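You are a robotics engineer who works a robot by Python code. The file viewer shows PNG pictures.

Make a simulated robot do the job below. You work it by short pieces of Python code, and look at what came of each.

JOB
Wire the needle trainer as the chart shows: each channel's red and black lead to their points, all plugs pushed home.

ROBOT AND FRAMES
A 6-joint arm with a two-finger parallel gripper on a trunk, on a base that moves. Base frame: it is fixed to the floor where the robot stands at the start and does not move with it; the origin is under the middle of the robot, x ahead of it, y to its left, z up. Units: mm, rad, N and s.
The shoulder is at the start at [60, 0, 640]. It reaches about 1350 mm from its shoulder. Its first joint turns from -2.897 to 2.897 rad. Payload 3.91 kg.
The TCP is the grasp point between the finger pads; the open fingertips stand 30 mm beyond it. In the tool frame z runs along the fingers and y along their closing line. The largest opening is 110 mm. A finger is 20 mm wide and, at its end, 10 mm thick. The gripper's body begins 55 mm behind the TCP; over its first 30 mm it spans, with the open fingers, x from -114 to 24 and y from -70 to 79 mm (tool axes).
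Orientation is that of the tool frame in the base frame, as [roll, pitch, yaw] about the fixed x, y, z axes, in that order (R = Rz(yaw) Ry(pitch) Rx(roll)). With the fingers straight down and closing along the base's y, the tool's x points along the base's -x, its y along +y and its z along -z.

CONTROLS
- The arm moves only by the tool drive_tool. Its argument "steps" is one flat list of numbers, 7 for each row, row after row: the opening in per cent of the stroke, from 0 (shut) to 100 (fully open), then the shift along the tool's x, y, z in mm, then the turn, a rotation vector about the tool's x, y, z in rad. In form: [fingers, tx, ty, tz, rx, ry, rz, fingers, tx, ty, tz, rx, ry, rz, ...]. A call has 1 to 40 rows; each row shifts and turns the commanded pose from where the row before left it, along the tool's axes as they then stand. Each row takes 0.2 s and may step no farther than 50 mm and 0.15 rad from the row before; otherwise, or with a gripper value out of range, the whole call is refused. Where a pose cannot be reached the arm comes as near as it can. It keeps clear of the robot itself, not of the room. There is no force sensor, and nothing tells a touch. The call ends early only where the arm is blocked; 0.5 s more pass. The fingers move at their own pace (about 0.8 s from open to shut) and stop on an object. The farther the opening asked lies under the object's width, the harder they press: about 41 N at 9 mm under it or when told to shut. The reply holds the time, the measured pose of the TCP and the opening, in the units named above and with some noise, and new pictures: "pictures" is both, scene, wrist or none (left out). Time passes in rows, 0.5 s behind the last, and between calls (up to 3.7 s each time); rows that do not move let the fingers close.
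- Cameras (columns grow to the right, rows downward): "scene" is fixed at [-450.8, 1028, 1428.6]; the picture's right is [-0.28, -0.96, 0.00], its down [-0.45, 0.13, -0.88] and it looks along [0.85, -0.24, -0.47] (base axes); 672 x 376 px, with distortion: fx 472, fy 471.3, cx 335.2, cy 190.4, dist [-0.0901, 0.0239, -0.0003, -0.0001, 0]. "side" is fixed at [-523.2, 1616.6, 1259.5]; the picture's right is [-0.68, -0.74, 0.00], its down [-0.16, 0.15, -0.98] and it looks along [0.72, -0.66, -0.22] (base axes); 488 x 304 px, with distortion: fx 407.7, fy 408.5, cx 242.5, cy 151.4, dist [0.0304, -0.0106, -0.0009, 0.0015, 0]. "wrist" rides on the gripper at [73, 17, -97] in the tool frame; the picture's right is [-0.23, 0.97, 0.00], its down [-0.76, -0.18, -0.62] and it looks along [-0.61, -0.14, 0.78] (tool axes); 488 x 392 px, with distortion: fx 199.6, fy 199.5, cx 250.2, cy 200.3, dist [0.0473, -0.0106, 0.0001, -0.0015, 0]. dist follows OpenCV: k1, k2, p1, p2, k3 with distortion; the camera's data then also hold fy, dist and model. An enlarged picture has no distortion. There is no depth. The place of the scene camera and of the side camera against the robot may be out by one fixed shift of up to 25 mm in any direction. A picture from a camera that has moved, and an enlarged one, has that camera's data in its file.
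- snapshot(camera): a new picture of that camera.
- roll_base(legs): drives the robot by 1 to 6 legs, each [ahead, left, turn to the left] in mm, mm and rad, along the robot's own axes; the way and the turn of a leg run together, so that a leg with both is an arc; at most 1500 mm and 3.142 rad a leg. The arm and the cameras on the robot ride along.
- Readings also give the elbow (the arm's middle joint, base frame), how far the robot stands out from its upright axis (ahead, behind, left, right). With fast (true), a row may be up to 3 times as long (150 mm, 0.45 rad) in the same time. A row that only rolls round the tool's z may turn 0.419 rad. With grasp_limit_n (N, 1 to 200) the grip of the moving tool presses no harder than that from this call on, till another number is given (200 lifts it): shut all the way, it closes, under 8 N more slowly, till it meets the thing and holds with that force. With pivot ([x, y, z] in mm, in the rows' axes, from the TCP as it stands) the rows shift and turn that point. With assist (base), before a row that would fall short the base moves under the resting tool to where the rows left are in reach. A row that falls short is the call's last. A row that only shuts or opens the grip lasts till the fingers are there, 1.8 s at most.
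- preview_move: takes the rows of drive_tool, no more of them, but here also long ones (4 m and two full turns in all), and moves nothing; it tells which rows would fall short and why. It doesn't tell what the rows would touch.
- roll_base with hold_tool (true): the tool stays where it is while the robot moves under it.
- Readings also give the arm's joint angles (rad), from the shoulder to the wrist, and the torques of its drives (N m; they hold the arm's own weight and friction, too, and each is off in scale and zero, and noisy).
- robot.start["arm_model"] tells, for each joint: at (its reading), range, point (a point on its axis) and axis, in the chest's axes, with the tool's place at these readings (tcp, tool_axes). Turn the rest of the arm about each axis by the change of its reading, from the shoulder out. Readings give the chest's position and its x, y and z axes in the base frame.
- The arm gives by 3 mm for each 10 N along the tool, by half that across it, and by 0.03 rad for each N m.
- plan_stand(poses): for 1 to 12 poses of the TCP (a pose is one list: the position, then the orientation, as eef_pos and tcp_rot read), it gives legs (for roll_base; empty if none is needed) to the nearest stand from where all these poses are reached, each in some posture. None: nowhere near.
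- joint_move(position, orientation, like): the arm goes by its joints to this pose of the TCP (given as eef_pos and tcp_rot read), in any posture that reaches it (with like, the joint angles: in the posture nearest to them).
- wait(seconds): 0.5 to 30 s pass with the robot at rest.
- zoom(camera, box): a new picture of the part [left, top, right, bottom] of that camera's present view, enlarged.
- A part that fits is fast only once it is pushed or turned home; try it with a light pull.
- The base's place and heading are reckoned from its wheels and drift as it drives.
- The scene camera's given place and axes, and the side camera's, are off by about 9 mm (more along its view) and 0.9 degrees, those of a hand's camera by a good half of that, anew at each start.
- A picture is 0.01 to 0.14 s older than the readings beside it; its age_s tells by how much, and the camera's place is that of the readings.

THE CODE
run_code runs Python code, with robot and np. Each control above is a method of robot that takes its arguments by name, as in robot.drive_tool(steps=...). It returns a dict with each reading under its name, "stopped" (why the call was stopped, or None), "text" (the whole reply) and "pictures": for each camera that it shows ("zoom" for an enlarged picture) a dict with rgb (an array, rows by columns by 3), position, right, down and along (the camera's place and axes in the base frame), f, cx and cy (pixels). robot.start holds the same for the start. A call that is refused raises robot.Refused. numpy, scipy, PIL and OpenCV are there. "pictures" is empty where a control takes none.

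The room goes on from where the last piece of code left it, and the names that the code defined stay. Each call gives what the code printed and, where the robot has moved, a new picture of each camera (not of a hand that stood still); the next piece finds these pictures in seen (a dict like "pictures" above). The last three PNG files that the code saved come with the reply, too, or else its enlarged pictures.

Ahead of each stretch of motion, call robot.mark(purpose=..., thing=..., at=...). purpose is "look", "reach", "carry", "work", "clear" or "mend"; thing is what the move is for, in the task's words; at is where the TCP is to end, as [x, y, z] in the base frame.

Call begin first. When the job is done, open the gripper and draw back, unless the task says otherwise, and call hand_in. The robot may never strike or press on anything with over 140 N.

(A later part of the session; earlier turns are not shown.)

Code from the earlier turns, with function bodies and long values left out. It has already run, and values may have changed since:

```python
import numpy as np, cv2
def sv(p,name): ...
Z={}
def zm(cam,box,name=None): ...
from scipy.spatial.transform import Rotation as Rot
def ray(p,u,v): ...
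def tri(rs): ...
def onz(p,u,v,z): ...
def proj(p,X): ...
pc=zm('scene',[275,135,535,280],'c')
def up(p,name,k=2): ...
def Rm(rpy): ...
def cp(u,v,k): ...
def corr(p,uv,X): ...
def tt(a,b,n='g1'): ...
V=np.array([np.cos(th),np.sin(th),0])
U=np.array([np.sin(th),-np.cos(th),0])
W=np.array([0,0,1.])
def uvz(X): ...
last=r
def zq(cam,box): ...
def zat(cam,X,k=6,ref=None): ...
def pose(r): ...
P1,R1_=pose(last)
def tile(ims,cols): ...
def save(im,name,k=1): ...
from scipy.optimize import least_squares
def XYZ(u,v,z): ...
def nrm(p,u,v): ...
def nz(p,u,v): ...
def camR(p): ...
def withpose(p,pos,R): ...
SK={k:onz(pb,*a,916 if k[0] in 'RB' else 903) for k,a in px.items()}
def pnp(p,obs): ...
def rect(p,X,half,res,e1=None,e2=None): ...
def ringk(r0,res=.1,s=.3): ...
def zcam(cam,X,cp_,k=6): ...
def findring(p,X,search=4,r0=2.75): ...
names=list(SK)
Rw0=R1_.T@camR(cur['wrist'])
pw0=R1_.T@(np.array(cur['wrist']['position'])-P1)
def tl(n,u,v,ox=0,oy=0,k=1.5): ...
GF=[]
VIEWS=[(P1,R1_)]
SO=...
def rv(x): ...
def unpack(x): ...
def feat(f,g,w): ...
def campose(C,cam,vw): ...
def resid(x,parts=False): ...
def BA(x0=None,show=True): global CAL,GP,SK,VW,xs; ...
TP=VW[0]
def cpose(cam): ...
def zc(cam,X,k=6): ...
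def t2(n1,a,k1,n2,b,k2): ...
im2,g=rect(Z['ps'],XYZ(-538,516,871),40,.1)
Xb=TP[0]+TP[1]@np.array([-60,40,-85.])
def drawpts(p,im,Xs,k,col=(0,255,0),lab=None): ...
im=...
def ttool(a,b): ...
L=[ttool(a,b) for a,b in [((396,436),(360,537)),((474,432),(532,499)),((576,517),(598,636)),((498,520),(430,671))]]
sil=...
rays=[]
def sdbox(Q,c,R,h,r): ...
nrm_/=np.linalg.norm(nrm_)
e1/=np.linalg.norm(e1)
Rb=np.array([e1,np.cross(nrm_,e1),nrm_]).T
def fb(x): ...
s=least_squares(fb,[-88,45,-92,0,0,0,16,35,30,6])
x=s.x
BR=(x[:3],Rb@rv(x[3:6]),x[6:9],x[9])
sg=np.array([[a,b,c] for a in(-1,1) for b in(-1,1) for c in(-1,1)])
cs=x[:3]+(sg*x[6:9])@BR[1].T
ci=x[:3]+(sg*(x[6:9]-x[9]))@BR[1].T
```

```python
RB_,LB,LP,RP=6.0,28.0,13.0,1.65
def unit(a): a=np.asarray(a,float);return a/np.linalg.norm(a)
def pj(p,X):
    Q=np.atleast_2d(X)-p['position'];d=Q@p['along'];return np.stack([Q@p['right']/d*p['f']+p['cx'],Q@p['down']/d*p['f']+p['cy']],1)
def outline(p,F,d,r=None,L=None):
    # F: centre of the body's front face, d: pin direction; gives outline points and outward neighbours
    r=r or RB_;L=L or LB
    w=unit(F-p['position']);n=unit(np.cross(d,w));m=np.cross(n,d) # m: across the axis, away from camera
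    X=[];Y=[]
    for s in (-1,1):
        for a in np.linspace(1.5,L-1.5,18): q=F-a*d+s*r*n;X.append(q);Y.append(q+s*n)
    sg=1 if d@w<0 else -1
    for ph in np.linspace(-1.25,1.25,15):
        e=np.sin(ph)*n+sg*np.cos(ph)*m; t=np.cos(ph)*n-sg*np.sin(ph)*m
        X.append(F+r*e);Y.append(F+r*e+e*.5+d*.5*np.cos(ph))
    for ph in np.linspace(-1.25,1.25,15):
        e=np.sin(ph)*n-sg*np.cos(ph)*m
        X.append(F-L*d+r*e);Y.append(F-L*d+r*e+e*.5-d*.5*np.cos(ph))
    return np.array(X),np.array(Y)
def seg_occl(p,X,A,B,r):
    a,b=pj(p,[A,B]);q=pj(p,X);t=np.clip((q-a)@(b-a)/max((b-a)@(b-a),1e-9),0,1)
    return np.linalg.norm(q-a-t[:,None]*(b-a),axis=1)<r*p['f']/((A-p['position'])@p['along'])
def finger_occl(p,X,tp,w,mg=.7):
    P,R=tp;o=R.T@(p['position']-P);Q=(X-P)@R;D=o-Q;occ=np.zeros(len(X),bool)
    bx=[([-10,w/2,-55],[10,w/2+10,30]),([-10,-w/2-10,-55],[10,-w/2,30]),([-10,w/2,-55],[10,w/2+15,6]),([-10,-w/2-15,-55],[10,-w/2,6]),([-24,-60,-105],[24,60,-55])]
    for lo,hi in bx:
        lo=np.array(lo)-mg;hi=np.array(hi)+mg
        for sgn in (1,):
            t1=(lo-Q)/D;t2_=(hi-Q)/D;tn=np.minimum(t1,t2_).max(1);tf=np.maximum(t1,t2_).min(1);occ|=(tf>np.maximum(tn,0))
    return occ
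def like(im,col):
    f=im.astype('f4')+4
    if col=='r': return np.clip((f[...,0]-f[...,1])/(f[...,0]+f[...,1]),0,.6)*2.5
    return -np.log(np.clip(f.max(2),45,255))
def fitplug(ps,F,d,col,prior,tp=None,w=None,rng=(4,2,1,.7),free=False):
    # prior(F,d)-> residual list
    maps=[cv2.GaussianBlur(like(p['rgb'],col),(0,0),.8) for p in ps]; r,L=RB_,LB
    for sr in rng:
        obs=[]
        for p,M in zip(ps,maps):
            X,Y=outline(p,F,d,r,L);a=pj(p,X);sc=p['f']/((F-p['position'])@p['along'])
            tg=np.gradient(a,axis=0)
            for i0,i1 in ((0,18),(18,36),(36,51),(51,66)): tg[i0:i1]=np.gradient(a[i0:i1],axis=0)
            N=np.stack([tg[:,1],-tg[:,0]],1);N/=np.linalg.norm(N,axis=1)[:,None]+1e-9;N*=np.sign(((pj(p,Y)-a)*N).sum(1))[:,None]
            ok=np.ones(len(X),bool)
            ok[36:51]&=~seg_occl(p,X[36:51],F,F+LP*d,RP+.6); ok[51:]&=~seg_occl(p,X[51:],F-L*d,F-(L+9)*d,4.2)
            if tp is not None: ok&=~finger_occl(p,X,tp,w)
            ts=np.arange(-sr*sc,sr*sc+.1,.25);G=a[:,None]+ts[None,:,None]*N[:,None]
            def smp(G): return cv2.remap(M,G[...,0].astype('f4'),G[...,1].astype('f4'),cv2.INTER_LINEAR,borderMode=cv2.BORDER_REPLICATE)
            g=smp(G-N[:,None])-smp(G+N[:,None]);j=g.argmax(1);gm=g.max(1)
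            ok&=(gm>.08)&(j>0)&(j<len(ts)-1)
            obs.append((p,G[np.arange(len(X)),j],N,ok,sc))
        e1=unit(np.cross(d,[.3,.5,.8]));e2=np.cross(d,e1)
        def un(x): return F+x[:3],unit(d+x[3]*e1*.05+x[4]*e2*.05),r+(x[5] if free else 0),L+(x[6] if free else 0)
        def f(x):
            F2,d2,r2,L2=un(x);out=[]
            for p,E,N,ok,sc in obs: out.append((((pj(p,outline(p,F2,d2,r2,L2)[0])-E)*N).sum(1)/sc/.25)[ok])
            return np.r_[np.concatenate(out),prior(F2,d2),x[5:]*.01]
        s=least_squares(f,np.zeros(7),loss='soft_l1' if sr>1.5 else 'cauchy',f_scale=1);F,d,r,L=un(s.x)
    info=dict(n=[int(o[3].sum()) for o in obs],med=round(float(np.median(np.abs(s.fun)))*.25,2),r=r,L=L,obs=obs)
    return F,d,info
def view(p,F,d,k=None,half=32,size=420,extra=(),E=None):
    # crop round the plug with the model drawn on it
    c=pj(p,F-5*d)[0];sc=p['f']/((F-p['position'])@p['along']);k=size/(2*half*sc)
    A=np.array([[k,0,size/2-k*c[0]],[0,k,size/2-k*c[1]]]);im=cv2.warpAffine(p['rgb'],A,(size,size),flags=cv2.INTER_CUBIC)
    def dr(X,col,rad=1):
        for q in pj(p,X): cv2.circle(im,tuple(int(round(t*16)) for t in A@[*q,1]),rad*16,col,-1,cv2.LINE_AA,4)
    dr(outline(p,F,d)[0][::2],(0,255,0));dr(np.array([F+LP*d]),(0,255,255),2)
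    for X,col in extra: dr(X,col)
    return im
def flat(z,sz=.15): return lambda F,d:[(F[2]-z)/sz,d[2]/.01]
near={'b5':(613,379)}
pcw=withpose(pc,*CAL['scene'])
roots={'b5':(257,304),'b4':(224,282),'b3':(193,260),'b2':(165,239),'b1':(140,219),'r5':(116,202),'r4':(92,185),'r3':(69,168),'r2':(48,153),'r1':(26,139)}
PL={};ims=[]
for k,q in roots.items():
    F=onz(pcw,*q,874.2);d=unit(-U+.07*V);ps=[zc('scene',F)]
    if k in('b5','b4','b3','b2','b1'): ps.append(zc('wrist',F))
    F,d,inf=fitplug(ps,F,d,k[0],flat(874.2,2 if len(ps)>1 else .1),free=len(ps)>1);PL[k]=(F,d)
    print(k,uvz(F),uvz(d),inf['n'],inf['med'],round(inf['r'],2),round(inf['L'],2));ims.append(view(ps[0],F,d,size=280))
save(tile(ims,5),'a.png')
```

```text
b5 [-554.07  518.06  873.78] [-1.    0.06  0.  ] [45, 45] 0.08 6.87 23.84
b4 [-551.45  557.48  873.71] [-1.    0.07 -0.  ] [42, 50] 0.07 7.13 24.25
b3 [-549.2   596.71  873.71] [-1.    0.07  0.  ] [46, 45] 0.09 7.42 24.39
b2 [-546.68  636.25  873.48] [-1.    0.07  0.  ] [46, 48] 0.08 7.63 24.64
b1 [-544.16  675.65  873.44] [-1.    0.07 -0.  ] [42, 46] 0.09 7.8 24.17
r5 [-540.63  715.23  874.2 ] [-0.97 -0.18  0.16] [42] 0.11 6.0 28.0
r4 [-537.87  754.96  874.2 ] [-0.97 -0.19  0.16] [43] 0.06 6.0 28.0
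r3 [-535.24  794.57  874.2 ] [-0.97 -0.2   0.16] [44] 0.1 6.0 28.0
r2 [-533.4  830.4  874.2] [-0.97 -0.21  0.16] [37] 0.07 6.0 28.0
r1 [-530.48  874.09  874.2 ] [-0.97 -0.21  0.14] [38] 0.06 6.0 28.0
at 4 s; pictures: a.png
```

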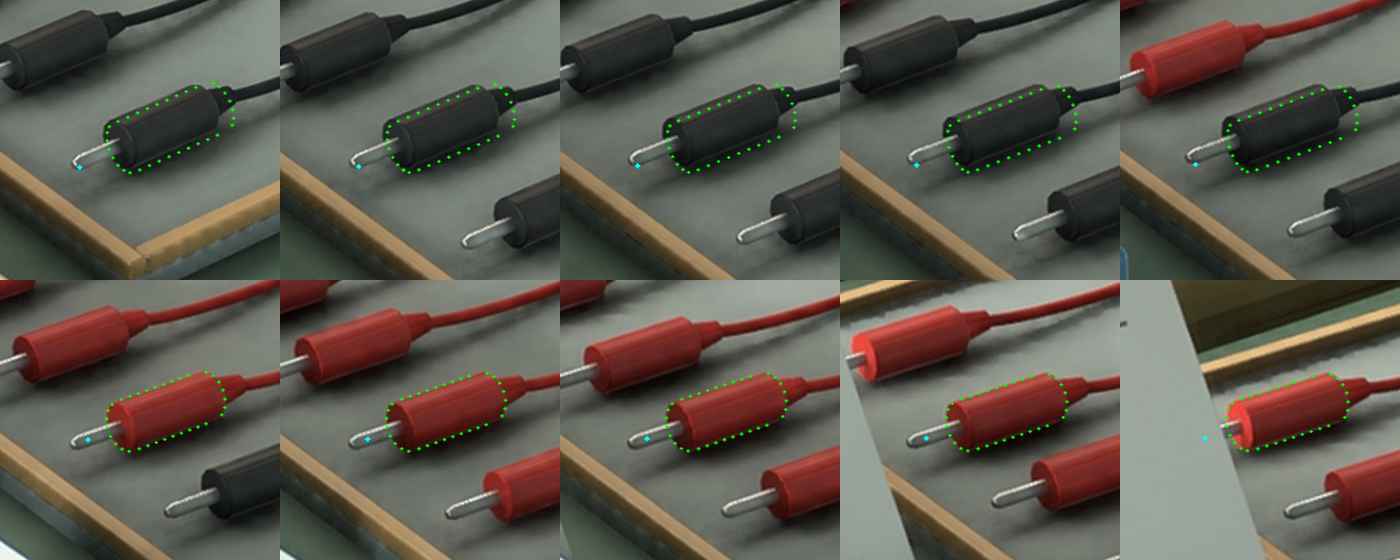

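```python
def like(im,col):
    f=im.astype('f4')+4
    if col=='r': return np.clip((f[...,0]-f[...,1])/(f[...,0]+f[...,1]),0,.6)*2.5
    return -np.log(np.clip(f.mean(2),20,255))
def fitplug(ps,F,d,col,prior,tp=None,w=None,rng=(4,2,1,.7),free=False):
    maps=[cv2.GaussianBlur(like(p['rgb'],col),(0,0),.7) for p in ps]; r,L=RB_,LB
    for sr in rng:
        obs=[]
        for p,M in zip(ps,maps):
            X,Y=outline(p,F,d,r,L);a=pj(p,X);sc=p['f']/((F-p['position'])@p['along'])
            tg=np.zeros_like(a)
            for i0,i1 in ((0,18),(18,36),(36,51),(51,66)): tg[i0:i1]=np.gradient(a[i0:i1],axis=0)
            N=np.stack([tg[:,1],-tg[:,0]],1);N/=np.linalg.norm(N,axis=1)[:,None]+1e-9;N*=np.sign(((pj(p,Y)-a)*N).sum(1))[:,None]
            ok=np.ones(len(X),bool)
            ok[36:51]&=~seg_occl(p,X[36:51],F,F+LP*d,RP+.6); ok[51:]&=~seg_occl(p,X[51:],F-L*d,F-(L+9)*d,4.2)
            if tp is not None: ok&=~finger_occl(p,X,tp,w)
            ts=np.arange(-sr*sc,sr*sc+.1,.25);G=a[:,None]+ts[None,:,None]*N[:,None]
            def smp(G): return cv2.remap(M,G[...,0].astype('f4'),G[...,1].astype('f4'),cv2.INTER_LINEAR,borderMode=cv2.BORDER_REPLICATE)
            g=smp(G-N[:,None])-smp(G+N[:,None])
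            if col=='b': # the edge must start from the plug's own dark
                g=g*np.clip((smp(G-2*N[:,None])+np.log(110))/.4,0,1)
            j=g.argmax(1);gm=g.max(1)
            ok&=(gm>.1)&(j>0)&(j<len(ts)-1)
            obs.append((p,G[np.arange(len(X)),j],N,ok,sc,np.clip(gm/.5,.1,1)))
        e1=unit(np.cross(d,[.3,.5,.8]));e2=np.cross(d,e1)
        def un(x): return F+x[:3],unit(d+x[3]*e1*.05+x[4]*e2*.05),r+(x[5] if free else 0),L+(x[6] if free else 0)
        def ed(x):
            F2,d2,r2,L2=un(x)
            return np.concatenate([(((pj(p,outline(p,F2,d2,r2,L2)[0])-E)*N).sum(1)/sc)[ok] for p,E,N,ok,sc,wt in obs])
        w0=np.concatenate([o[5][o[3]] for o in obs]);wt=w0.copy();x=np.zeros(7)
        for it in range(4):
            x=least_squares(lambda x:np.r_[ed(x)*wt/.25,prior(*un(x)[:2]),x[5:]*.01,x[:5]*.01],x).x
            e=ed(x);wt=w0/np.sqrt(1+(e/max(.2,sr*.15))**2)
        F,d,r,L=un(x)
    return F,d,dict(n=[int(o[3].sum()) for o in obs],med=round(float(np.median(np.abs(e))),2),r=r,L=L)
LB=26.;RB_=6.3;LP=14
ims=[]
for k,q in roots.items():
    F=onz(pcw,*q,873.8);d=unit(-U+.07*V);ps=[zc('scene',F)]
    if k in('b5','b4','b3','b2','b1'): ps.append(zc('wrist',F))
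    F,d,inf=fitplug(ps,F,d,k[0],flat(873.8,2 if len(ps)>1 else .1),free=True,rng=(3,1.5,1,.7));PL[k]=(F,d)
    print(k,uvz(F),uvz(d),inf['n'],inf['med'],round(inf['r'],2),round(inf['L'],2));ims.append(view(ps[0],F,d,size=280))
save(tile(ims,5),'a.png')
```

```text
b5 [-554.51  519.29  874.43] [-1.    0.06  0.  ] [52, 55] 0.11 5.54 25.19
b4 [-549.68  557.36  873.88] [-1.    0.06  0.  ] [44, 45] 0.08 7.02 22.05
b3 [-549.57  598.22  874.7 ] [-1.    0.06 -0.  ] [52, 34] 0.08 5.7 24.94
b2 [-547.14  637.69  874.71] [-1.    0.06 -0.  ] [52, 36] 0.07 5.68 25.01
b1 [-544.09  676.27  873.87] [-1.    0.06 -0.  ] [51, 39] 0.13 6.93 24.14
r5 [-541.38  716.34  873.8 ] [-1.    0.06 -0.  ] [48] 0.06 5.6 25.22
r4 [-538.7   756.05  873.8 ] [-1.    0.05  0.  ] [52] 0.07 5.59 25.15
r3 [-535.94  795.79  873.8 ] [-1.    0.06 -0.  ] [52] 0.09 5.62 25.0
r2 [-534.19  831.66  873.8 ] [-1.    0.05 -0.  ] [52] 0.1 5.59 25.02
r1 [-531.12  875.56  873.8 ] [-1.    0.06  0.  ] [52] 0.07 5.57 25.27
at 4 s; pictures: a.png
```

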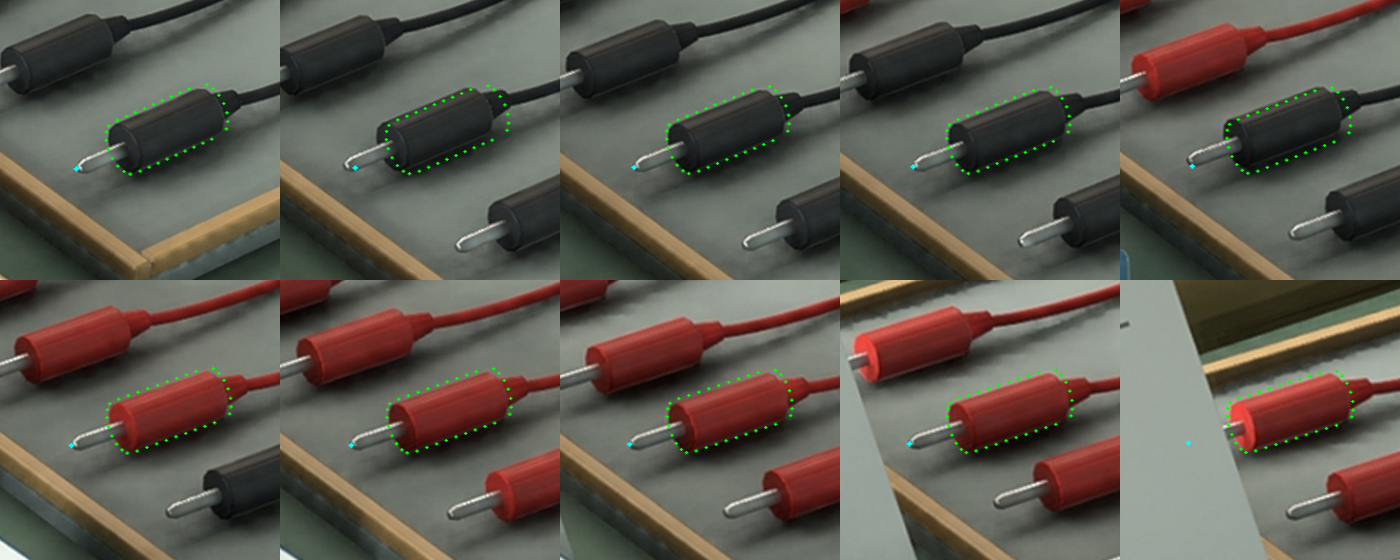

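```python
RB_,LB,LP=5.6,25.2,13.7
from scipy.spatial.transform import Slerp, RotationSpline
from scipy.interpolate import CubicSpline, PchipInterpolator
TILT=np.radians(38)
def pickpose(F,d,zs,back=20.,t=None,clear=.3):
    t=TILT if t is None else t
    p=unit([d[0],d[1],0]);z=p*np.sin(t)-W*np.cos(t);x=p*np.cos(t)+W*np.sin(t);R=np.array([x,np.cross(z,x),z]).T
    C=F-back*p;C[2]=zs+clear
    return C-R@np.array([-10,0,30.]),R
def leanR(ang,al=None):
    # ang: direction of the lean in degrees from +U toward +V
    al=np.pi/2-TILT if al is None else al
    l=U*np.cos(np.radians(ang))+V*np.sin(np.radians(ang));z=-l*np.sin(al)-W*np.cos(al);x=l*np.cos(al)-W*np.sin(al)
    return np.array([x,np.cross(z,x),z]).T
def boxpts(lo,hi,st=8):
    g=[np.linspace(a,b,max(2,int((b-a)/st)+1)) for a,b in zip(lo,hi)];G=np.stack(np.meshgrid(*g,indexing='ij'),-1).reshape(-1,3)
    return G[(np.isclose(G,lo)|np.isclose(G,hi)).any(1)]
_b=boxpts(-BR[2],BR[2]);_i=np.clip(_b,-(BR[2]-5),BR[2]-5);_b=_i+5*(_b-_i)/np.linalg.norm(_b-_i,axis=1)[:,None]
Rc=CAL['wrist'][1];_c=CAL['wrist'][0]+boxpts([-13,-13,-27],[13,13,0])@Rc.T
_w=np.array([[r*np.cos(a),r*np.sin(a),z] for z,r in((-110,33),(-130,40),(-160,42),(-205,52),(-240,40)) for a in np.linspace(0,6.28,20)])
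def parts(w):
    h=w/2
    return {'fing':np.vstack([boxpts([-10,h,6],[10,h+10,30],5),boxpts([-10,-h-10,6],[10,-h,30],5),boxpts([-10,h,-55],[10,h+15,6]),boxpts([-10,-h-15,-55],[10,-h,6])]),
     'hand':boxpts([-24,-60,-105],[24,60,-55]),'brown':BR[0]+_b@BR[1].T,'cam':_c,'wrist':_w}
UVZ=np.array([U,V,W])
def sdb(Q,lo,hi):
    lo=np.array(lo,float);hi=np.array(hi,float);q=np.abs(Q-(lo+hi)/2)-(hi-lo)/2;return np.linalg.norm(np.maximum(q,0),axis=1)+np.minimum(q.max(1),0)
DONE=[];ZT=868.5
def world(X):
    Q=X@UVZ.T;ca,sa=np.cos(.483),np.sin(.483)
    Qc=np.stack([Q[:,0],(Q[:,1]-728)*ca-(Q[:,2]-862)*sa,(Q[:,1]-728)*sa+(Q[:,2]-862)*ca],1)
    D={'table':sdb(Q,[-1070,425,0],[-90,935,862]),'tray':sdb(Q,[-584,460,850],[-110,915,ZT]),'arm':sdb(Q,[-1016,452,850],[-626,615,SK['PC6'][2]]),
       'box':sdb(Q,[-1022,607,850],[-626,720,SK['R3'][2]]),'chart':sdb(Qc,[-1030,0,0],[-610,8,310])}
    for k in DONE:
        s=uvz(SK[k]);a=np.hypot(Q[:,0]-s[0],Q[:,1]-s[1])-6;b=Q[:,2]-s[2]-36
        D[k]=np.hypot(np.maximum(a,0),np.maximum(b,0))+np.minimum(np.maximum(a,b),0)
    return D
def clearance(path,w=28,skip=()):
    out={}
    for n,pp in parts(w).items():
        best=(1e9,)
        for i,(P,R) in enumerate(path):
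            for k,dv in world(P+pp@R.T).items():
                if k not in skip and dv.min()<best[0]: best=(round(float(dv.min()),1),k,i)
        out[n]=best
    return out
def mkpath(wps,vmax=45,wmax=.135,ease=3,nmin=2):
    # smooth path through poses, sampled in rows
    Ps=np.array([p for p,r in wps]);Rs=Rot.from_matrix([r for p,r in wps])
    seg=np.maximum(np.linalg.norm(np.diff(Ps,axis=0),axis=1)/vmax,(Rs[:-1].inv()*Rs[1:]).magnitude()/wmax)+1e-6;s=np.r_[0,np.cumsum(seg)]
    fp=PchipInterpolator(s,Ps@UVZ.T);fr=Slerp(s,Rs);ss=np.linspace(0,s[-1],600);pp=fp(ss);rr=fr(ss)
    c=np.r_[0,np.cumsum(np.maximum(np.linalg.norm(np.diff(pp,axis=0),axis=1)/vmax,(rr[:-1].inv()*rr[1:]).magnitude()/wmax)+1e-9)]
    n=nmin
    while True:
        k=np.arange(1,n+1);v=np.minimum(1,np.minimum(k,n+1-k)/(ease+1.))
        if v.sum()>=c[-1]: break
        n+=1
    si=np.clip(np.interp(np.cumsum(v)/v.sum()*c[-1],c,ss),0,s[-1])
    return [(fp(t)@UVZ,fr(t).as_matrix()) for t in si]
def torows(start,path,g):
    g=np.broadcast_to(g,len(path));rows=[];P,R=start
    for (Q,S_),gi in zip(path,g):
        rows+=[float(gi),*(R.T@(Q-P)),*Rot.from_matrix(R.T@S_).as_rotvec()];P,R=Q,S_
    return [float(x) for x in rows]
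LOG=[]
def drive(path,g,**kw):
    global TP,last,CMD
    g=np.broadcast_to(g,len(path));st=TP
    for i in range(0,len(path),40):
        last=robot.drive_tool(steps=torows(st,path[i:i+40],g[i:i+40]),**kw);st=path[i:i+40][-1]
        if last['stopped']: print('STOPPED',last['text']);break
    M=pose(last);LOG.append((path[-1],M));CMD=path[-1]
    print('t',last['time_s'],'tcp',uvz(M[0]),'err',uvz(M[0]-CMD[0]),'rot mrad',1e3*uvz(Rot.from_matrix(M[1]@CMD[1].T).as_rotvec()),'w',last['width'],'q',last['joint angles'])
    TP=M
def mark(purpose,thing,P): robot.mark(purpose=purpose,thing=thing,at=[float(x) for x in P])
pc_=lambda mm:mm/110*100
G=pickpose(*PL['r5'],ZT);pre=(G[0]+45*W,G[1])
mid=((TP[0]+pre[0])/2+35*W,Slerp([0,1],Rot.from_matrix([TP[1],G[1]]))(.6).as_matrix())
path=mkpath([TP,mid,pre]);print(len(path),clearance(path,60),clearance([G]))
print(robot.preview_move(steps=torows(TP,path+[G],26))['text'])
```

```text
16 {'fing': (45.3, 'tray', 15), 'hand': (91.4, 'chart', 12), 'brown': (54.4, 'tray', 15), 'cam': (121.1, 'chart', 14), 'wrist': (141.7, 'tray', 15)} {'fing': (0.3, 'tray', 0), 'hand': (58.7, 'tray', 0), 'brown': (9.4, 'tray', 0), 'cam': (109.4, 'chart', 0), 'wrist': (96.7, 'tray', 0)}
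every row is in reach
at 4 s; pictures: scene, wrist, side
```

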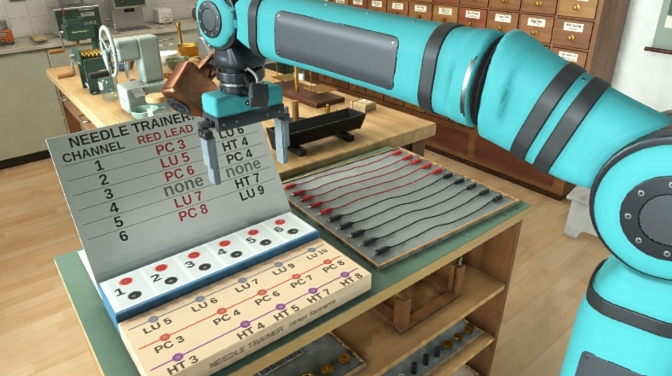

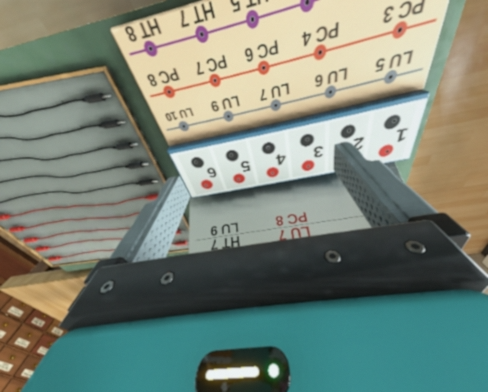

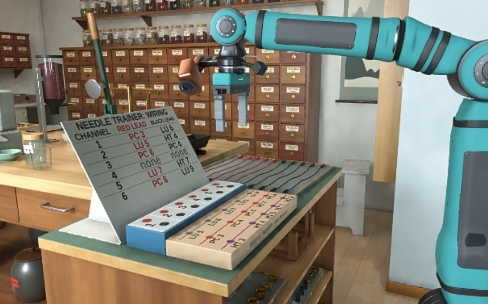

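```python
AM=robot.start['arm_model'];CHP=np.array([-210.,645.,639.4]);CHR=Rot.from_euler('z',.386).as_matrix()
def fk(q):
    P=np.array(AM['tcp'],float);R=np.array(AM['tool_axes']).T
    for j in (6,5,4,3,1,0):
        r=rv(unit(AM['axis'][j])*(q[j]-AM['at'][j]));o=np.array(AM['point'][j]);P=o+r@(P-o);R=r@R
    return CHP+CHR@P,CHR@R
def ik(T,q0):
    q=np.array(q0,float);idx=[0,1,3,4,5,6]
    def f(x):
        q[idx]=x;P,R=fk(q);return np.r_[(P-T[0])/300,Rot.from_matrix(R@T[1].T).as_rotvec()]
    s=least_squares(f,q[idx].copy(),method='lm');f(s.x);return q.copy()
def qtrace(path,q0=None):
    q=last['joint angles'] if q0 is None else q0;Q=[]
    for T in path: q=ik(T,q);Q.append(q)
    Q=np.array(Q);print('q min',Q.min(0),'max',Q.max(0),'step',np.abs(np.diff(Q,axis=0)).max(0));return Q
print(uvz(fk(last['joint angles'])[0]),uvz(TP[0]))
Q=qtrace(path);print(Q[-1])
TIP=np.array([21,0,47.])
for k,ang in (('PC3',0),('R1',-20),('HT4',-25),('R6',-25)):
    R=leanR(ang);print(k,ik((SK[k]-R@TIP,R),[-.2,0,0,2,0.8,1.3,-1.]))
R=leanR(0);print('high',ik((XYZ(-690,550,1340),R),[-.2,0,0,2,0.8,1.3,-1.]))
print('2nd',ik(pickpose(XYZ(-700,550,904),U,898.3),[-.2,0,0,2,-0.8,1.3,-1.]))
mark('reach','red lead for channel 1',pre[0])
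drive(path,np.linspace(95,26,len(path)))
```

```text
[-782.22  571.55 1131.5 ] [-782.44  574.81 1128.71]
q min [-0.2  -0.08  0.    1.54  0.01  1.57  0.23] max [0.41 0.23 0.   1.62 0.61 1.74 1.13] step [0.05 0.04 0.   0.02 0.05 0.04 0.08]
[0.41 0.23 0.   1.62 0.61 1.57 1.13]
PC3 [-0.23 -0.12  0.    2.08  0.99  1.16 -1.76]
R1 [-0.23  0.03  0.    1.9   1.    0.91 -1.52]
HT4 [-0.07 -0.37  0.    2.29  0.99  0.98 -1.55]
R6 [ 0.3   0.02  0.    1.91  0.96  1.26 -1.78]
high [ 0.28 -0.04  0.    1.26  0.98  2.01 -1.45]
2nd [-0.35 -0.07  0.    2.   -0.62  1.5  -1.09]
t 8.2 tcp [-511.14  711.44  944.1 ] err [-0.29 -3.04  0.5 ] rot mrad [ 0.58  1.74 -4.42] w 29.0 q [0.412, 0.213, 0.0, 1.625, 0.618, 1.567, 1.127]
at 8 s; pictures: scene, wrist, side
```

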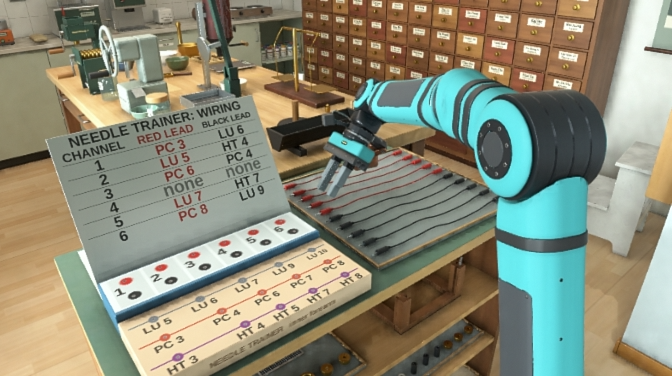

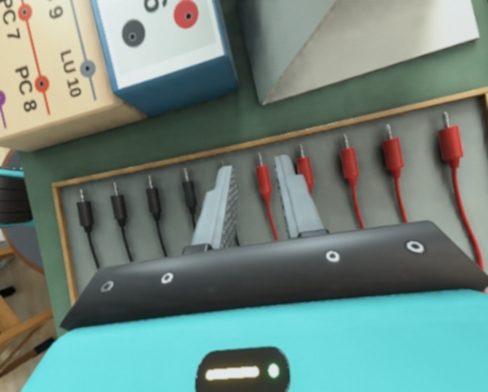

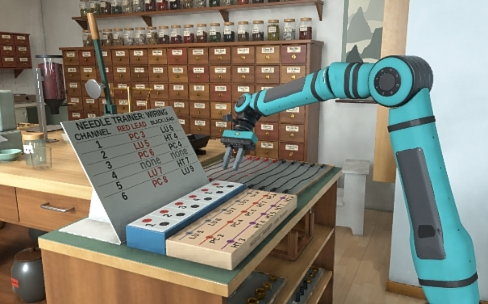

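```python
cur=dict(seen)
rs=[last]+[robot.wait(seconds=.5) for i in range(3)]
for r in rs: print(uvz(r['eef_pos']),np.array(r['tcp_rot'])*1000,r['width'],r['robot x, y, heading'],r['chest position'],r['joint angles'])
for p in (last['pictures'].get('wrist'),seen['wrist'],robot.snapshot(camera='wrist')['pictures']['wrist']):
    if p: Rt=camR(p)@Rw0.T; print(uvz(p['position']-Rt@np.array([73,17,-97])),Rot.from_matrix(Rt).as_euler('xyz')*1000)
```

```text
[-511.14  711.44  944.1 ] [3141. -665. 1899.] 29.0 [-269.1, 620.9, 0.387] [-209.1, 644.1, 639.8] [0.412, 0.213, 0.0, 1.625, 0.618, 1.567, 1.127]
[-511.1   711.53  943.9 ] [-3140.  -665.  1899.] 29.0 [-269.1, 620.9, 0.387] [-209.1, 644.1, 639.7] [0.412, 0.213, 0.0, 1.625, 0.618, 1.567, 1.127]
[-511.1   711.53  943.9 ] [-3140.  -665.  1899.] 29.0 [-269.1, 620.9, 0.387] [-209.1, 644.1, 639.7] [0.412, 0.213, 0.0, 1.625, 0.618, 1.567, 1.127]
[-511.1   711.53  943.9 ] [-3140.  -665.  1899.] 29.0 [-269.1, 620.9, 0.387] [-209.1, 644.1, 639.7] [0.412, 0.213, 0.0, 1.625, 0.618, 1.567, 1.127]
[-510.29  709.96  944.25] [-3139.28  -664.18  1897.08]
[-510.27  710.02  944.06] [-3138.96  -664.42  1897.17]
at 10 s; pictures: scene, wrist, side
```

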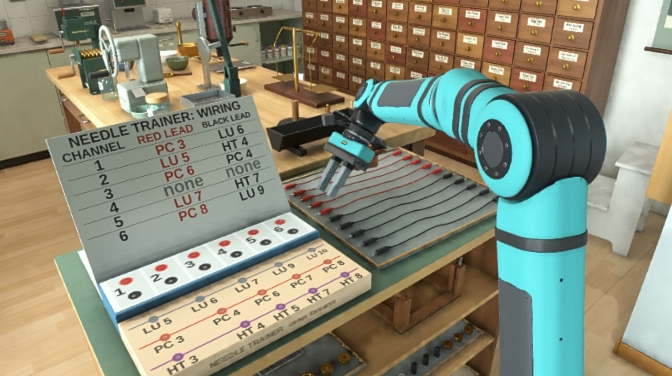

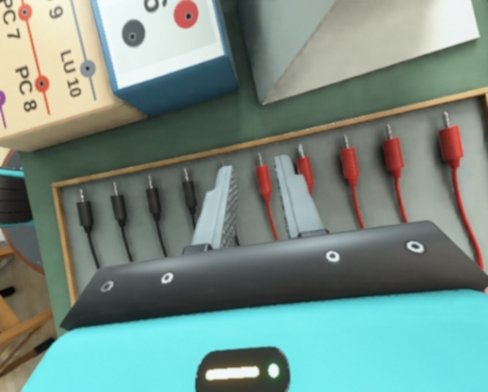

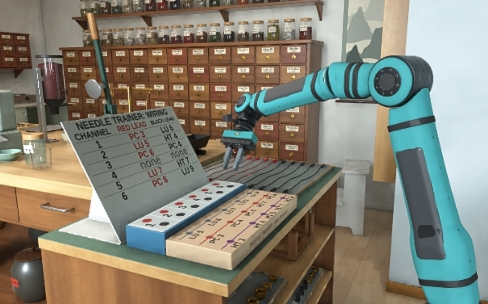

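```python
def ringk2(r0,res=.1,s=.4):
    g=np.arange(-35,36)*res;a,b=np.meshgrid(g,g);r=np.hypot(a,b)
    k=np.exp(-(r-r0)**2/2/s**2);k2=np.exp(-(r-r0)**2/2/(2.5*s)**2);return (k/k.sum()-k2/k2.sum()).astype('f4')
def findscrew(p,X,e1,e2,search=4,r0=1.65):
    im,g=rect(p,X,search+4,.1,e1,e2);gr=np.log(im.astype('f4').mean(2)+20)*100
    s=cv2.filter2D(gr,-1,ringk2(r0));m=np.abs(g)<=search;s2=s[np.ix_(m,m)];i,j=np.unravel_index(s2.argmax(),s2.shape);gg=g[m]
    Y=X+gg[j]*e1+gg[i]*e2;c=np.array([(Y-p['position'])@p[a] for a in ('right','down','along')])
    im=im.copy();cv2.circle(im,(int(round((gg[j]-g[0])/.1)),int(round((gg[i]-g[0])/.1))),2,(0,255,0),-1)
    return c[:2]/c[2],float(s2.max()),cv2.resize(im,(90,90),interpolation=cv2.INTER_AREA)
def campose_reading():
    p=robot.snapshot(camera='wrist')['pictures']['wrist'];Rt=camR(p)@Rw0.T;return np.array(p['position'])-Rt@pw0,Rt
def inview(cam,X,mg=6):
    p=withpose(cur[cam],*cpose(cam));q=X-p['position']
    if q@p['along']<.35*np.linalg.norm(q): return False
    u,v=proj(p,X)[0];h,w=p['rgb'].shape[:2];return mg<u<w-mg and mg<v<h-mg
def gather(w,search=4,maxn=10,minel=14):
    so=[];gf=[];ims=[];pw=withpose(cur['wrist'],*cpose('wrist'))
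    ks=[k for k in names if k not in DONE and inview('wrist',SK[k]) and not finger_occl(pw,SK[k][None],TP,w,3)[0] and np.degrees(np.arcsin(unit(pw['position']-SK[k])[2]))>minel]
    ks=sorted(ks,key=lambda k:np.linalg.norm(pw['position']-SK[k]))[:maxn]
    for k in ks:
        n,sc,im,Y=findring(zc('wrist',SK[k]),SK[k],search)
        if sc>9: so.append(('wrist',k,n,.0004))
        im=im.copy();cv2.putText(im,f'{k} {sc:.0f}',(1,10),0,.35,(0,0,255));ims.append(im)
    for cam in ('scene','side'):
        o=CAL[cam][0]
        for f in ('s1','s2','s3','s4','f1','f2'):
            X=TP[0]+TP[1]@feat(f,GP,w);nn=TP[1][:,0] if f[0]=='s' else TP[1][:,1]
            if unit(o-X)@nn<.3 or not inview(cam,X): continue
            e1=TP[1][:,1] if f[0]=='s' else TP[1][:,0]
            n,sc,im=findscrew(zc(cam,X),X,e1,TP[1][:,2],search)
            if sc>(9 if cam=='scene' else 7): gf.append((cam,f,n,.0002 if cam=='scene' else .0003))
            im=im.copy();cv2.putText(im,f'{cam[:2]} {f} {sc:.0f}',(1,10),0,.35,(255,255,0));ims.append(im)
    return so,gf,ims
A=pose(last);B=campose_reading();TP=((A[0]+B[0])/2,A[1]@rv(Rot.from_matrix(A[1].T@B[1]).as_rotvec()/2))
so,gf,ims=gather(29.,search=5)
Z['wl']=zc('wrist',TP[0]+TP[1]@np.array([5,0,30.]),5)
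save(tile(ims,8),'a.png');up(Z['wl'],'b.png')
```

```text
at 10 s; pictures: a.png, b.png
```

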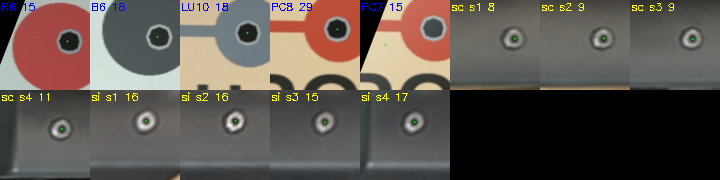

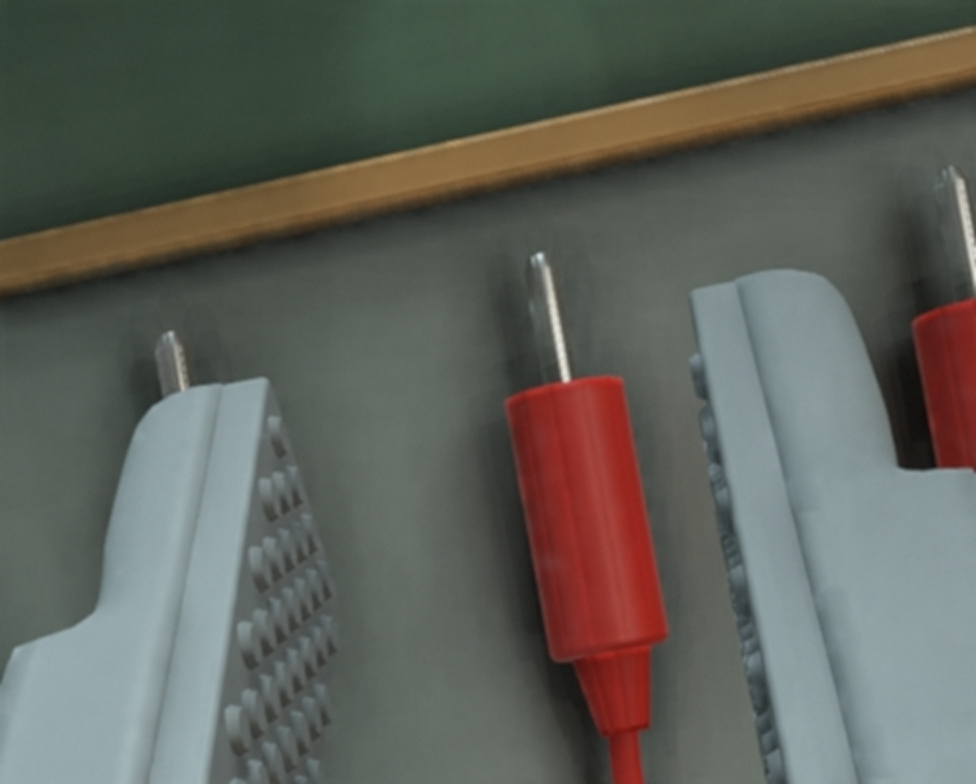

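```python
def resid(x,parts=False):
    C,g,sk,vw=unpack(x);a=[];b=[];cps={}
    def cpz(cam,i):
        if (cam,i) not in cps: cps[cam,i]=campose(C,cam,vw[i])
        return cps[cam,i]
    for cam,i,k,n,s in SO:
        o,R=cpz(cam,i);c=R.T@(sk[k]-o);a.append((c[:2]/c[2]-n)/s)
    for cam,i,f,n,s,w in GF:
        o,R=cpz(cam,i);c=R.T@(vw[i][0]+vw[i][1]@feat(f,g,w)-o);b.append((c[:2]/c[2]-n)/s)
    if parts: return np.array(a),np.array(b)
    o=31+2*len(names)
    pr=np.r_[x[0:3]/30,x[3:6]/30,x[6:9]/30,x[9:12]/30,x[12:15]/5,x[15:18]/10,g[:7]/5,g[7]/.3,g[8]/.3,x[29:31]/3,(x[o:].reshape(-1,6)/[1.2,1.2,1.2,3,3,3]).ravel()]
    return np.r_[np.ravel(a),np.ravel(b),pr]
READ=[(None,None),(A,B)]
def addview(so,gf,w,T):
    i=len(VIEWS);VIEWS.append(T)
    for cam,k,n,s in so: SO.append((cam,i,k,n,s))
    for cam,f,n,s in gf: GF.append((cam,i,f,n,s,w))
addview([s for s in so if s[1]!='PC7'],gf,29.,TP)
GF.append(('wrist',1,'Lp',tl('wl',266,377,k=2),.0015,29.));GF.append(('wrist',1,'Rp',tl('wl',690,291,k=2),.0015,29.))
a,b=BA(xs);print(a[-4:].T,b[-9:].T)
TP=VW[-1]
for k in ('R1','R6','PC3','HT3','HT8'): print(k,uvz(SK[k]))
F,d=PL['r5'];ps=[zc('scene',F),zc('wrist',F)]
F,d,inf=fitplug(ps,F,d,'r',lambda F,d:[d[2]/.01],TP,29.,free=True,rng=(5,3,1.5,.7));print(uvz(F),uvz(d),inf)
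save(np.hstack([view(p,F,d) for p in ps]),'a.png')
print('tool',uvz(TP[0]),'read',uvz(A[0]),uvz(B[0]))
```

```text
rms 0.2884756472891399 0.4623503615136439
scene [ -2.68 -21.66 -22.34  15.57   5.92  15.66] [2.9  2.1  2.23 1.92 2.12 1.91]
side [  4.07 -18.38 -14.3   13.38  -0.61   6.62] [3.48 3.25 2.44 1.87 2.18 1.88]
wrist [ 1.39 -3.84 -1.84  1.13  3.01 -6.45] [0.39 0.13 0.47 2.27 1.06 1.01]
g [ 0.67  0.95  0.21  0.55  0.54  0.15  0.37  0.73 -0.22] z [-6.12 -7.15 -0.41  1.05] [1.03 1.05 1.81 1.91]
views [[-0.51  0.04 -0.45 -0.62  1.86  0.08]
 [ 0.5   0.02  0.51  0.18  0.17  1.01]]
[[ 0.11 -0.23 -0.23  0.23]
 [-0.06  0.53 -0.31 -0.17]] [[-0.22  0.09 -0.21  0.24  0.18  0.47  0.42  0.68 -0.81]
 [ 0.42  0.04 -0.11  0.17  0.14 -0.32 -0.35 -0.46 -0.32]]
R1 [-984.39  693.44  910.04]
R6 [-664.33  689.16  909.9 ]
PC3 [-976.51  535.21  895.85]
HT3 [-977.19  485.21  895.79]
HT8 [-667.11  481.09  895.66]
[-539.93  715.49  871.84] [-1.    0.06  0.  ] {'n': [48, 52], 'med': 0.09, 'r': np.float64(5.83225654170094), 'L': np.float64(25.920143201755817)}
tool [-510.2   711.16  944.53] read [-511.14  711.44  944.1 ] [-509.6   709.93  943.95]
at 10 s; pictures: a.png
```

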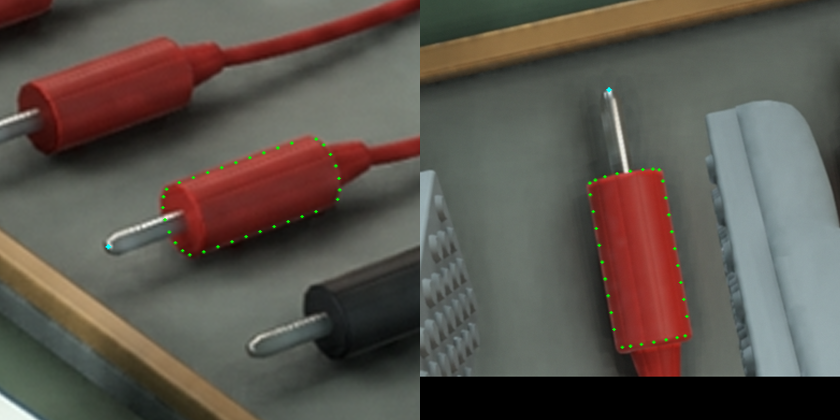

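```python
RB_,LB,LP=5.8,25.8,14.0;ZT=866.0
KC=[(np.zeros(3),np.eye(3))];ACT=[]
def comp(a,b): return a[0]+a[1]@b[0],a[1]@b[1]
def inv(a): return -a[1].T@a[0],a[1].T
KC=[comp(inv(VW[0] if 0 else (P1*0+LOG[0][0][0],LOG[0][0][1])),LOG[0][0])];ACT=[TP]
def avg(A,B,t=.5): return A[0]+(B[0]-A[0])*t,A[1]@rv(Rot.from_matrix(A[1].T@B[1]).as_rotvec()*t)
def dif(A,B): return np.r_[uvz(A[0]-B[0]),1e3*uvz(Rot.from_matrix(A[1]@B[1].T).as_rotvec())]
def drive(path,g,**kw):
    global TP,last,CMD,RD
    g=np.broadcast_to(g,len(path));st=TP
    for i in range(0,len(path),40):
        last=robot.drive_tool(steps=torows(st,path[i:i+40],g[i:i+40]),**kw);st=path[i:i+40][-1]
        if last['stopped']: print('STOPPED',last['text']);break
    KC.append(comp(KC[-1],comp(inv(TP),st)));CMD=st
    RD=(pose(last),campose_reading());TP=avg(*RD);ACT.append(TP)
    print('t',last['time_s'],'read',uvz(TP[0]),'err',dif(TP,CMD),'w',last['width'],'q',last['joint angles'])
def refine(w=None,search=4,show=None,prior=None):
    # tool pose from the pictures: socket rings in the wrist camera, screws in the fixed ones
    global TP,LASTOBS
    w=last['width'] if w is None else w
    so,gf,ims=gather(w,search);T0=TP if prior is None else prior
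    def T(x): return T0[0]+x[:3],T0[1]@rv(x[3:]*1e-3)
    def f(x):
        t=T(x);out=[np.zeros((0,2))]
        o,R=campose(CAL,'wrist',t)
        for cam,k,n,s in so: c=R.T@(SK[k]-o);out.append([(c[:2]/c[2]-n)/s])
        for cam,k,n,s in gf: c=CAL[cam][1].T@(t[0]+t[1]@feat(k,GP,w)-CAL[cam][0]);out.append([(c[:2]/c[2]-n)/s])
        return np.vstack(out)
    wt=np.ones(len(so)+len(gf));x=np.zeros(6)
    for sc in (8,4,2,2,2):
        s=least_squares(lambda x:np.r_[(f(x)*wt[:,None]).ravel(),x[:3]/1.2,x[3:]/3],x);x=s.x;e=np.linalg.norm(f(x),axis=1);wt=1/(1+(e/sc)**2)
    sd=np.sqrt(np.diag(np.linalg.inv(s.jac.T@s.jac)))
    good=e<3;LASTOBS=([o for o,g_ in zip(so,good) if g_],[o for o,g_ in zip(gf,good[len(so):]) if g_],w,TP)
    print('refine: rings',int(good[:len(so)].sum()),'/',len(so),'screws',int(good[len(so):].sum()),'/',len(gf),'shift',dif(T(x),TP),'sd',sd[:3].max().round(2),'vs cmd',dif(T(x),CMD))
    TP=T(x);ACT[-1]=TP
    if show and ims: save(tile(ims,10),show)
def inview(cam,X,mg=14):
    p=withpose(cur[cam],*cpose(cam));q=X-p['position']
    if q@p['along']<.35*np.linalg.norm(q): return False
    u,v=proj(p,X)[0];h,w=p['rgb'].shape[:2];return mg<u<w-mg and mg<v<h-mg
G=pickpose(F,d,ZT,back=22,clear=.8);PF=(F,d)
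mark('reach','red lead for channel 1',G[0])
drive(mkpath([TP,(G[0]+20*W,G[1]),G],vmax=20),26)
refine(show='a.png')
ps=[zc('scene',F),zc('wrist',F)]
F,d,inf=fitplug(ps,F,d,'r',lambda F,d:[d[2]/.01],TP,29.,rng=(3,1.5,.7));print(uvz(F),uvz(d),inf,'tool',TP[1].T@(F-TP[0]),TP[1].T@d)
cn=TP[0]+np.array([[x,y,30] for x in(-10,10) for y in(-15,15,-24,24)])@TP[1].T;print(cn[:,2])
save(np.hstack([view(p,F,d,size=560,extra=[(cn,(255,255,0))]) for p in ps]),'b.png')
```

```text
t 11.3 read [-508.62  715.34  897.11] err [-1.22  1.96  0.52 -0.98  1.49  0.34] w 29.0 q [0.414, 0.237, 0.0, 1.681, 0.62, 1.503, 1.08]
refine: rings 1 / 1 screws 5 / 5 shift [ 0.52 -0.42  0.32 -0.56  1.38 -0.28] sd 0.33 vs cmd [-0.69  1.54  0.84 -1.55  2.87  0.06]
[-540.06  715.64  871.99] [-1.    0.05  0.  ] {'n': [37, 49], 'med': 0.08, 'r': 5.8, 'L': 25.8} tool [ 9.4  -1.31 39.75] [ 0.79 -0.01  0.62]
[867.69 867.64 867.71 867.62 880.05 880.   880.06 879.98]
at 11 s; pictures: scene, wrist, side, a.png, b.png
```

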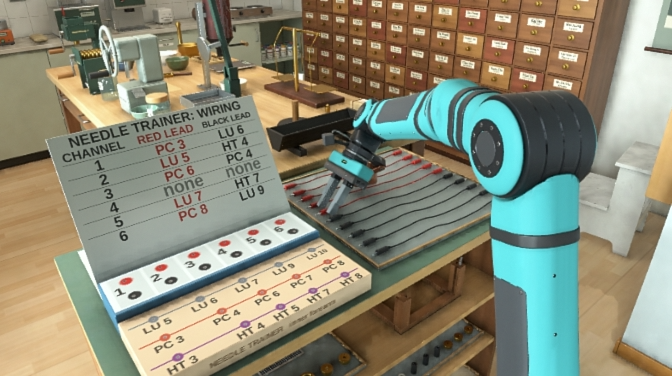

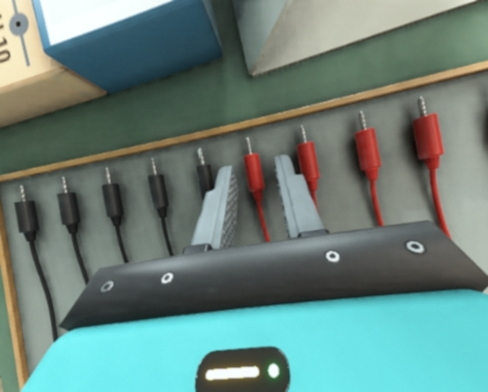

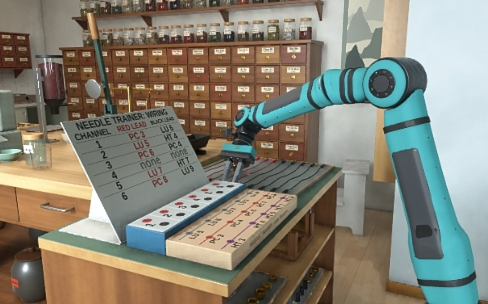

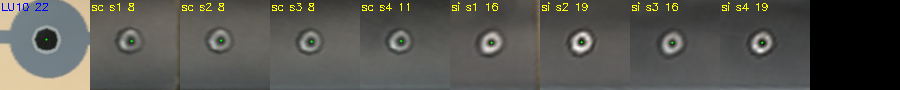

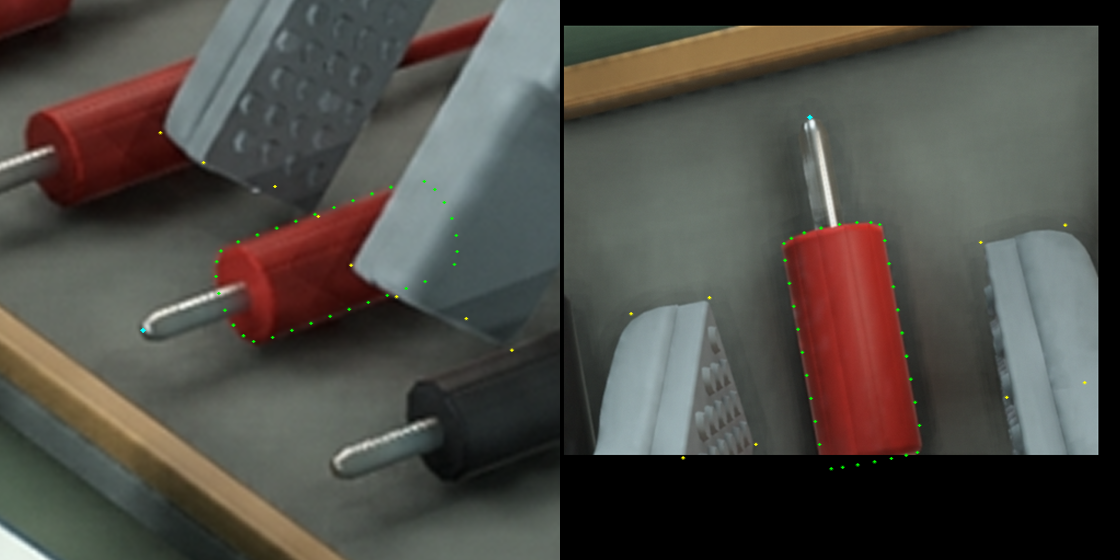

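```python
G=pickpose(F,d,ZT,back=22,clear=.3);G=(G[0],TP[1])
drive([G,G,G,G],[22,0,0,0])
def held(col,F0,d0,w=None,name='b.png',cams=('scene','wrist'),rng=(3,1.5,.7),extra=(),size=480):
    # plug in the grip: F0,d0 in the tool frame
    w=last['width'] if w is None else w
    F=TP[0]+TP[1]@F0;d=TP[1]@d0;ps=[zc(c,F) for c in cams]
    def pr(F,d):
        f=TP[1].T@(F-TP[0]);e=TP[1].T@d;return np.r_[(f-F0)/3,(e-d0)/.1,(f-19*e)[1]/.5,e[1]/.03]
    F,d,inf=fitplug(ps,F,d,col,pr,TP,w,rng=rng)
    f=TP[1].T@(F-TP[0]);e=TP[1].T@d
    print('held F',f,'alpha',round(np.degrees(np.arctan2(e[0],e[2])),1),'dy',round(e[1],3),'tip',f+LP*e,inf['n'],inf['med'])
    if name: save(np.hstack([view(p,F,d,size=size,extra=extra) for p in ps]),name)
    return f,e
refine()
H=held('r',np.array([10,0,39.]),np.array([.788,0,.616]))
```

```text
t 12.3 read [-508.25  713.61  895.32] err [-0.73 -0.28 -0.78 -0.13  1.06  0.04] w 10.7 q [0.414, 0.237, 0.0, 1.684, 0.62, 1.501, 1.079]
refine: rings 1 / 1 screws 6 / 6 shift [ 0.67  0.1   0.48 -0.19  1.3  -0.28] sd 0.3 vs cmd [-0.07 -0.19 -0.3  -0.32  2.36 -0.24]
held F [10.18  0.16 38.73] alpha 49.9 dy -0.004 tip [20.89  0.1  47.74] [30, 14] 0.1
at 12 s; pictures: scene, wrist, side, b.png
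```

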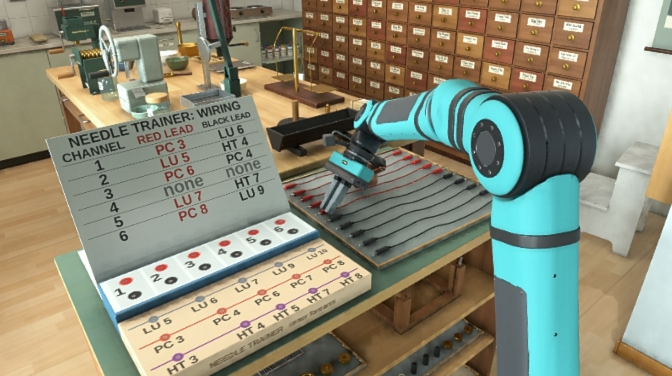

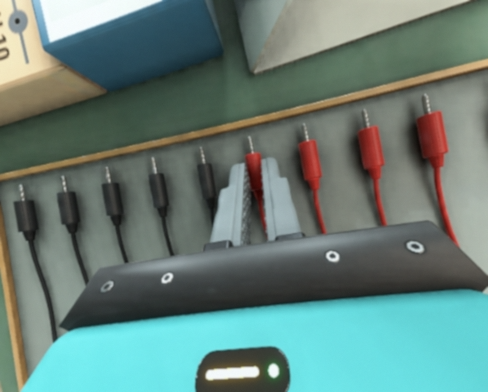

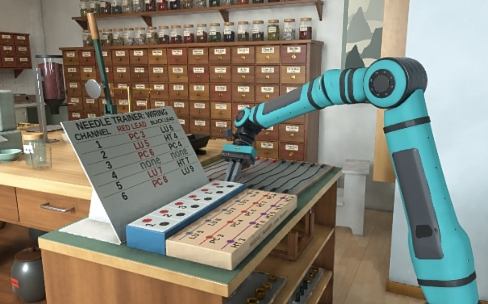

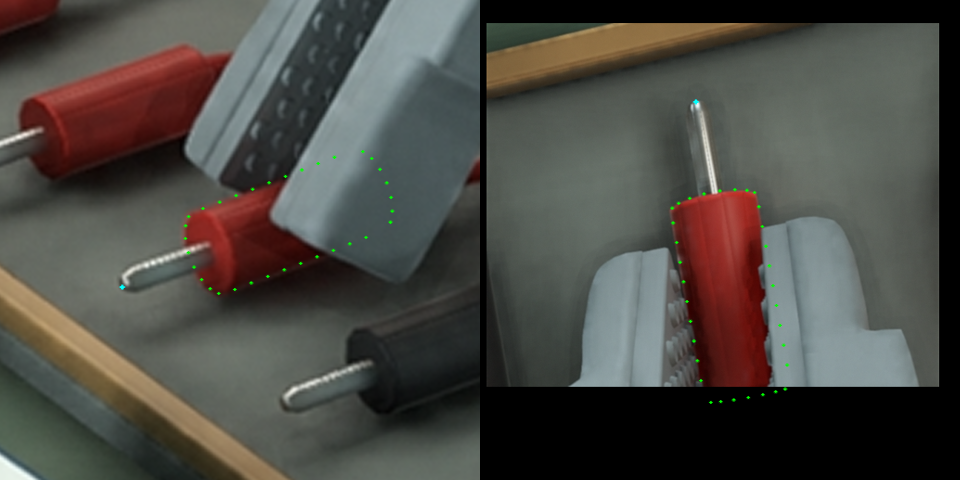

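```python
def OR(ang,tilt,roll): return leanR(ang,np.radians(tilt))@rv([0,0,np.radians(roll)])
def wp(u,v,z,ang,tilt,roll): return XYZ(u,v,z),OR(ang,tilt,roll)
u,v,z=uvz(TP[0])
path=mkpath([TP,wp(u,v,z+30,-4,38,176),wp(u+15,v-2,1100,-20,38,112),wp(u+25,v-4,1300,-40,38,45)],vmax=35)
print(len(path),clearance(path,11));Q=qtrace(path)
assert Q[:,5].max()<1.97
mark('carry','red lead for channel 1',path[-1][0])
drive(path,0)
```

```text
18 {'fing': (8.3, 'tray', 0), 'hand': (66.0, 'tray', 0), 'brown': (17.6, 'tray', 0), 'cam': (114.8, 'chart', 0), 'wrist': (104.4, 'tray', 0)}
q min [ 0.42  0.16  0.    1.    0.61  1.51 -0.37] max [0.46 0.24 0.   1.67 0.65 1.73 1.07] step [0.01 0.02 0.   0.06 0.01 0.02 0.11]
t 16.3 read [-484.28  709.66 1300.26] err [-1.69 -0.05  0.26  2.54 -7.07 -1.71] w 10.7 q [0.454, 0.176, 0.0, 1.007, 0.646, 1.728, -0.37]
at 17 s; pictures: scene, wrist, side
```

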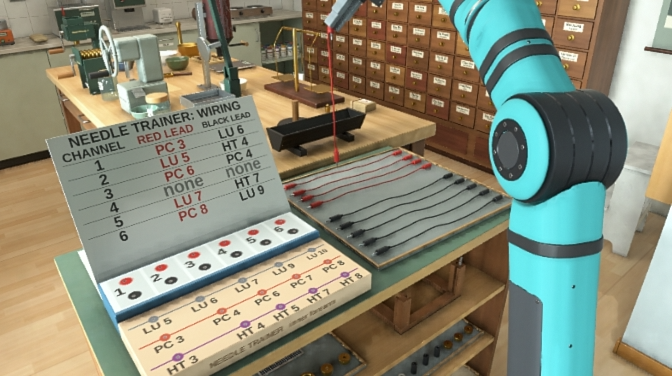

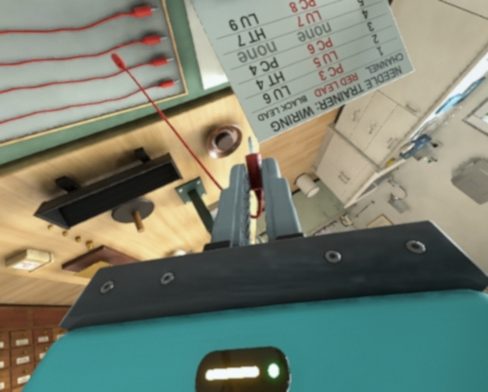

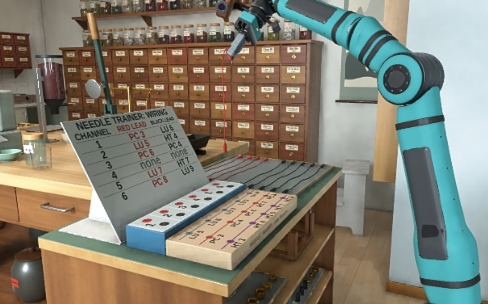

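```python
X=TP[0]+TP[1]@np.array([0,0,25.])
a=zc('scene',X);b=zc('side',X);c=zc('wrist',X,3)
Y=XYZ(-500,760,940)
Z['h1']=zc('scene',Y,3);Z['h2']=zc('side',Y,3);Z['h3']=zc('wrist',Y,3)
save(tile([a['rgb'],b['rgb'],Z['h1']['rgb'],Z['h2']['rgb']],2),'a.png');save(np.hstack([c['rgb'],Z['h3']['rgb']]),'b.png')
```

```text
at 21 s; pictures: a.png, b.png
```

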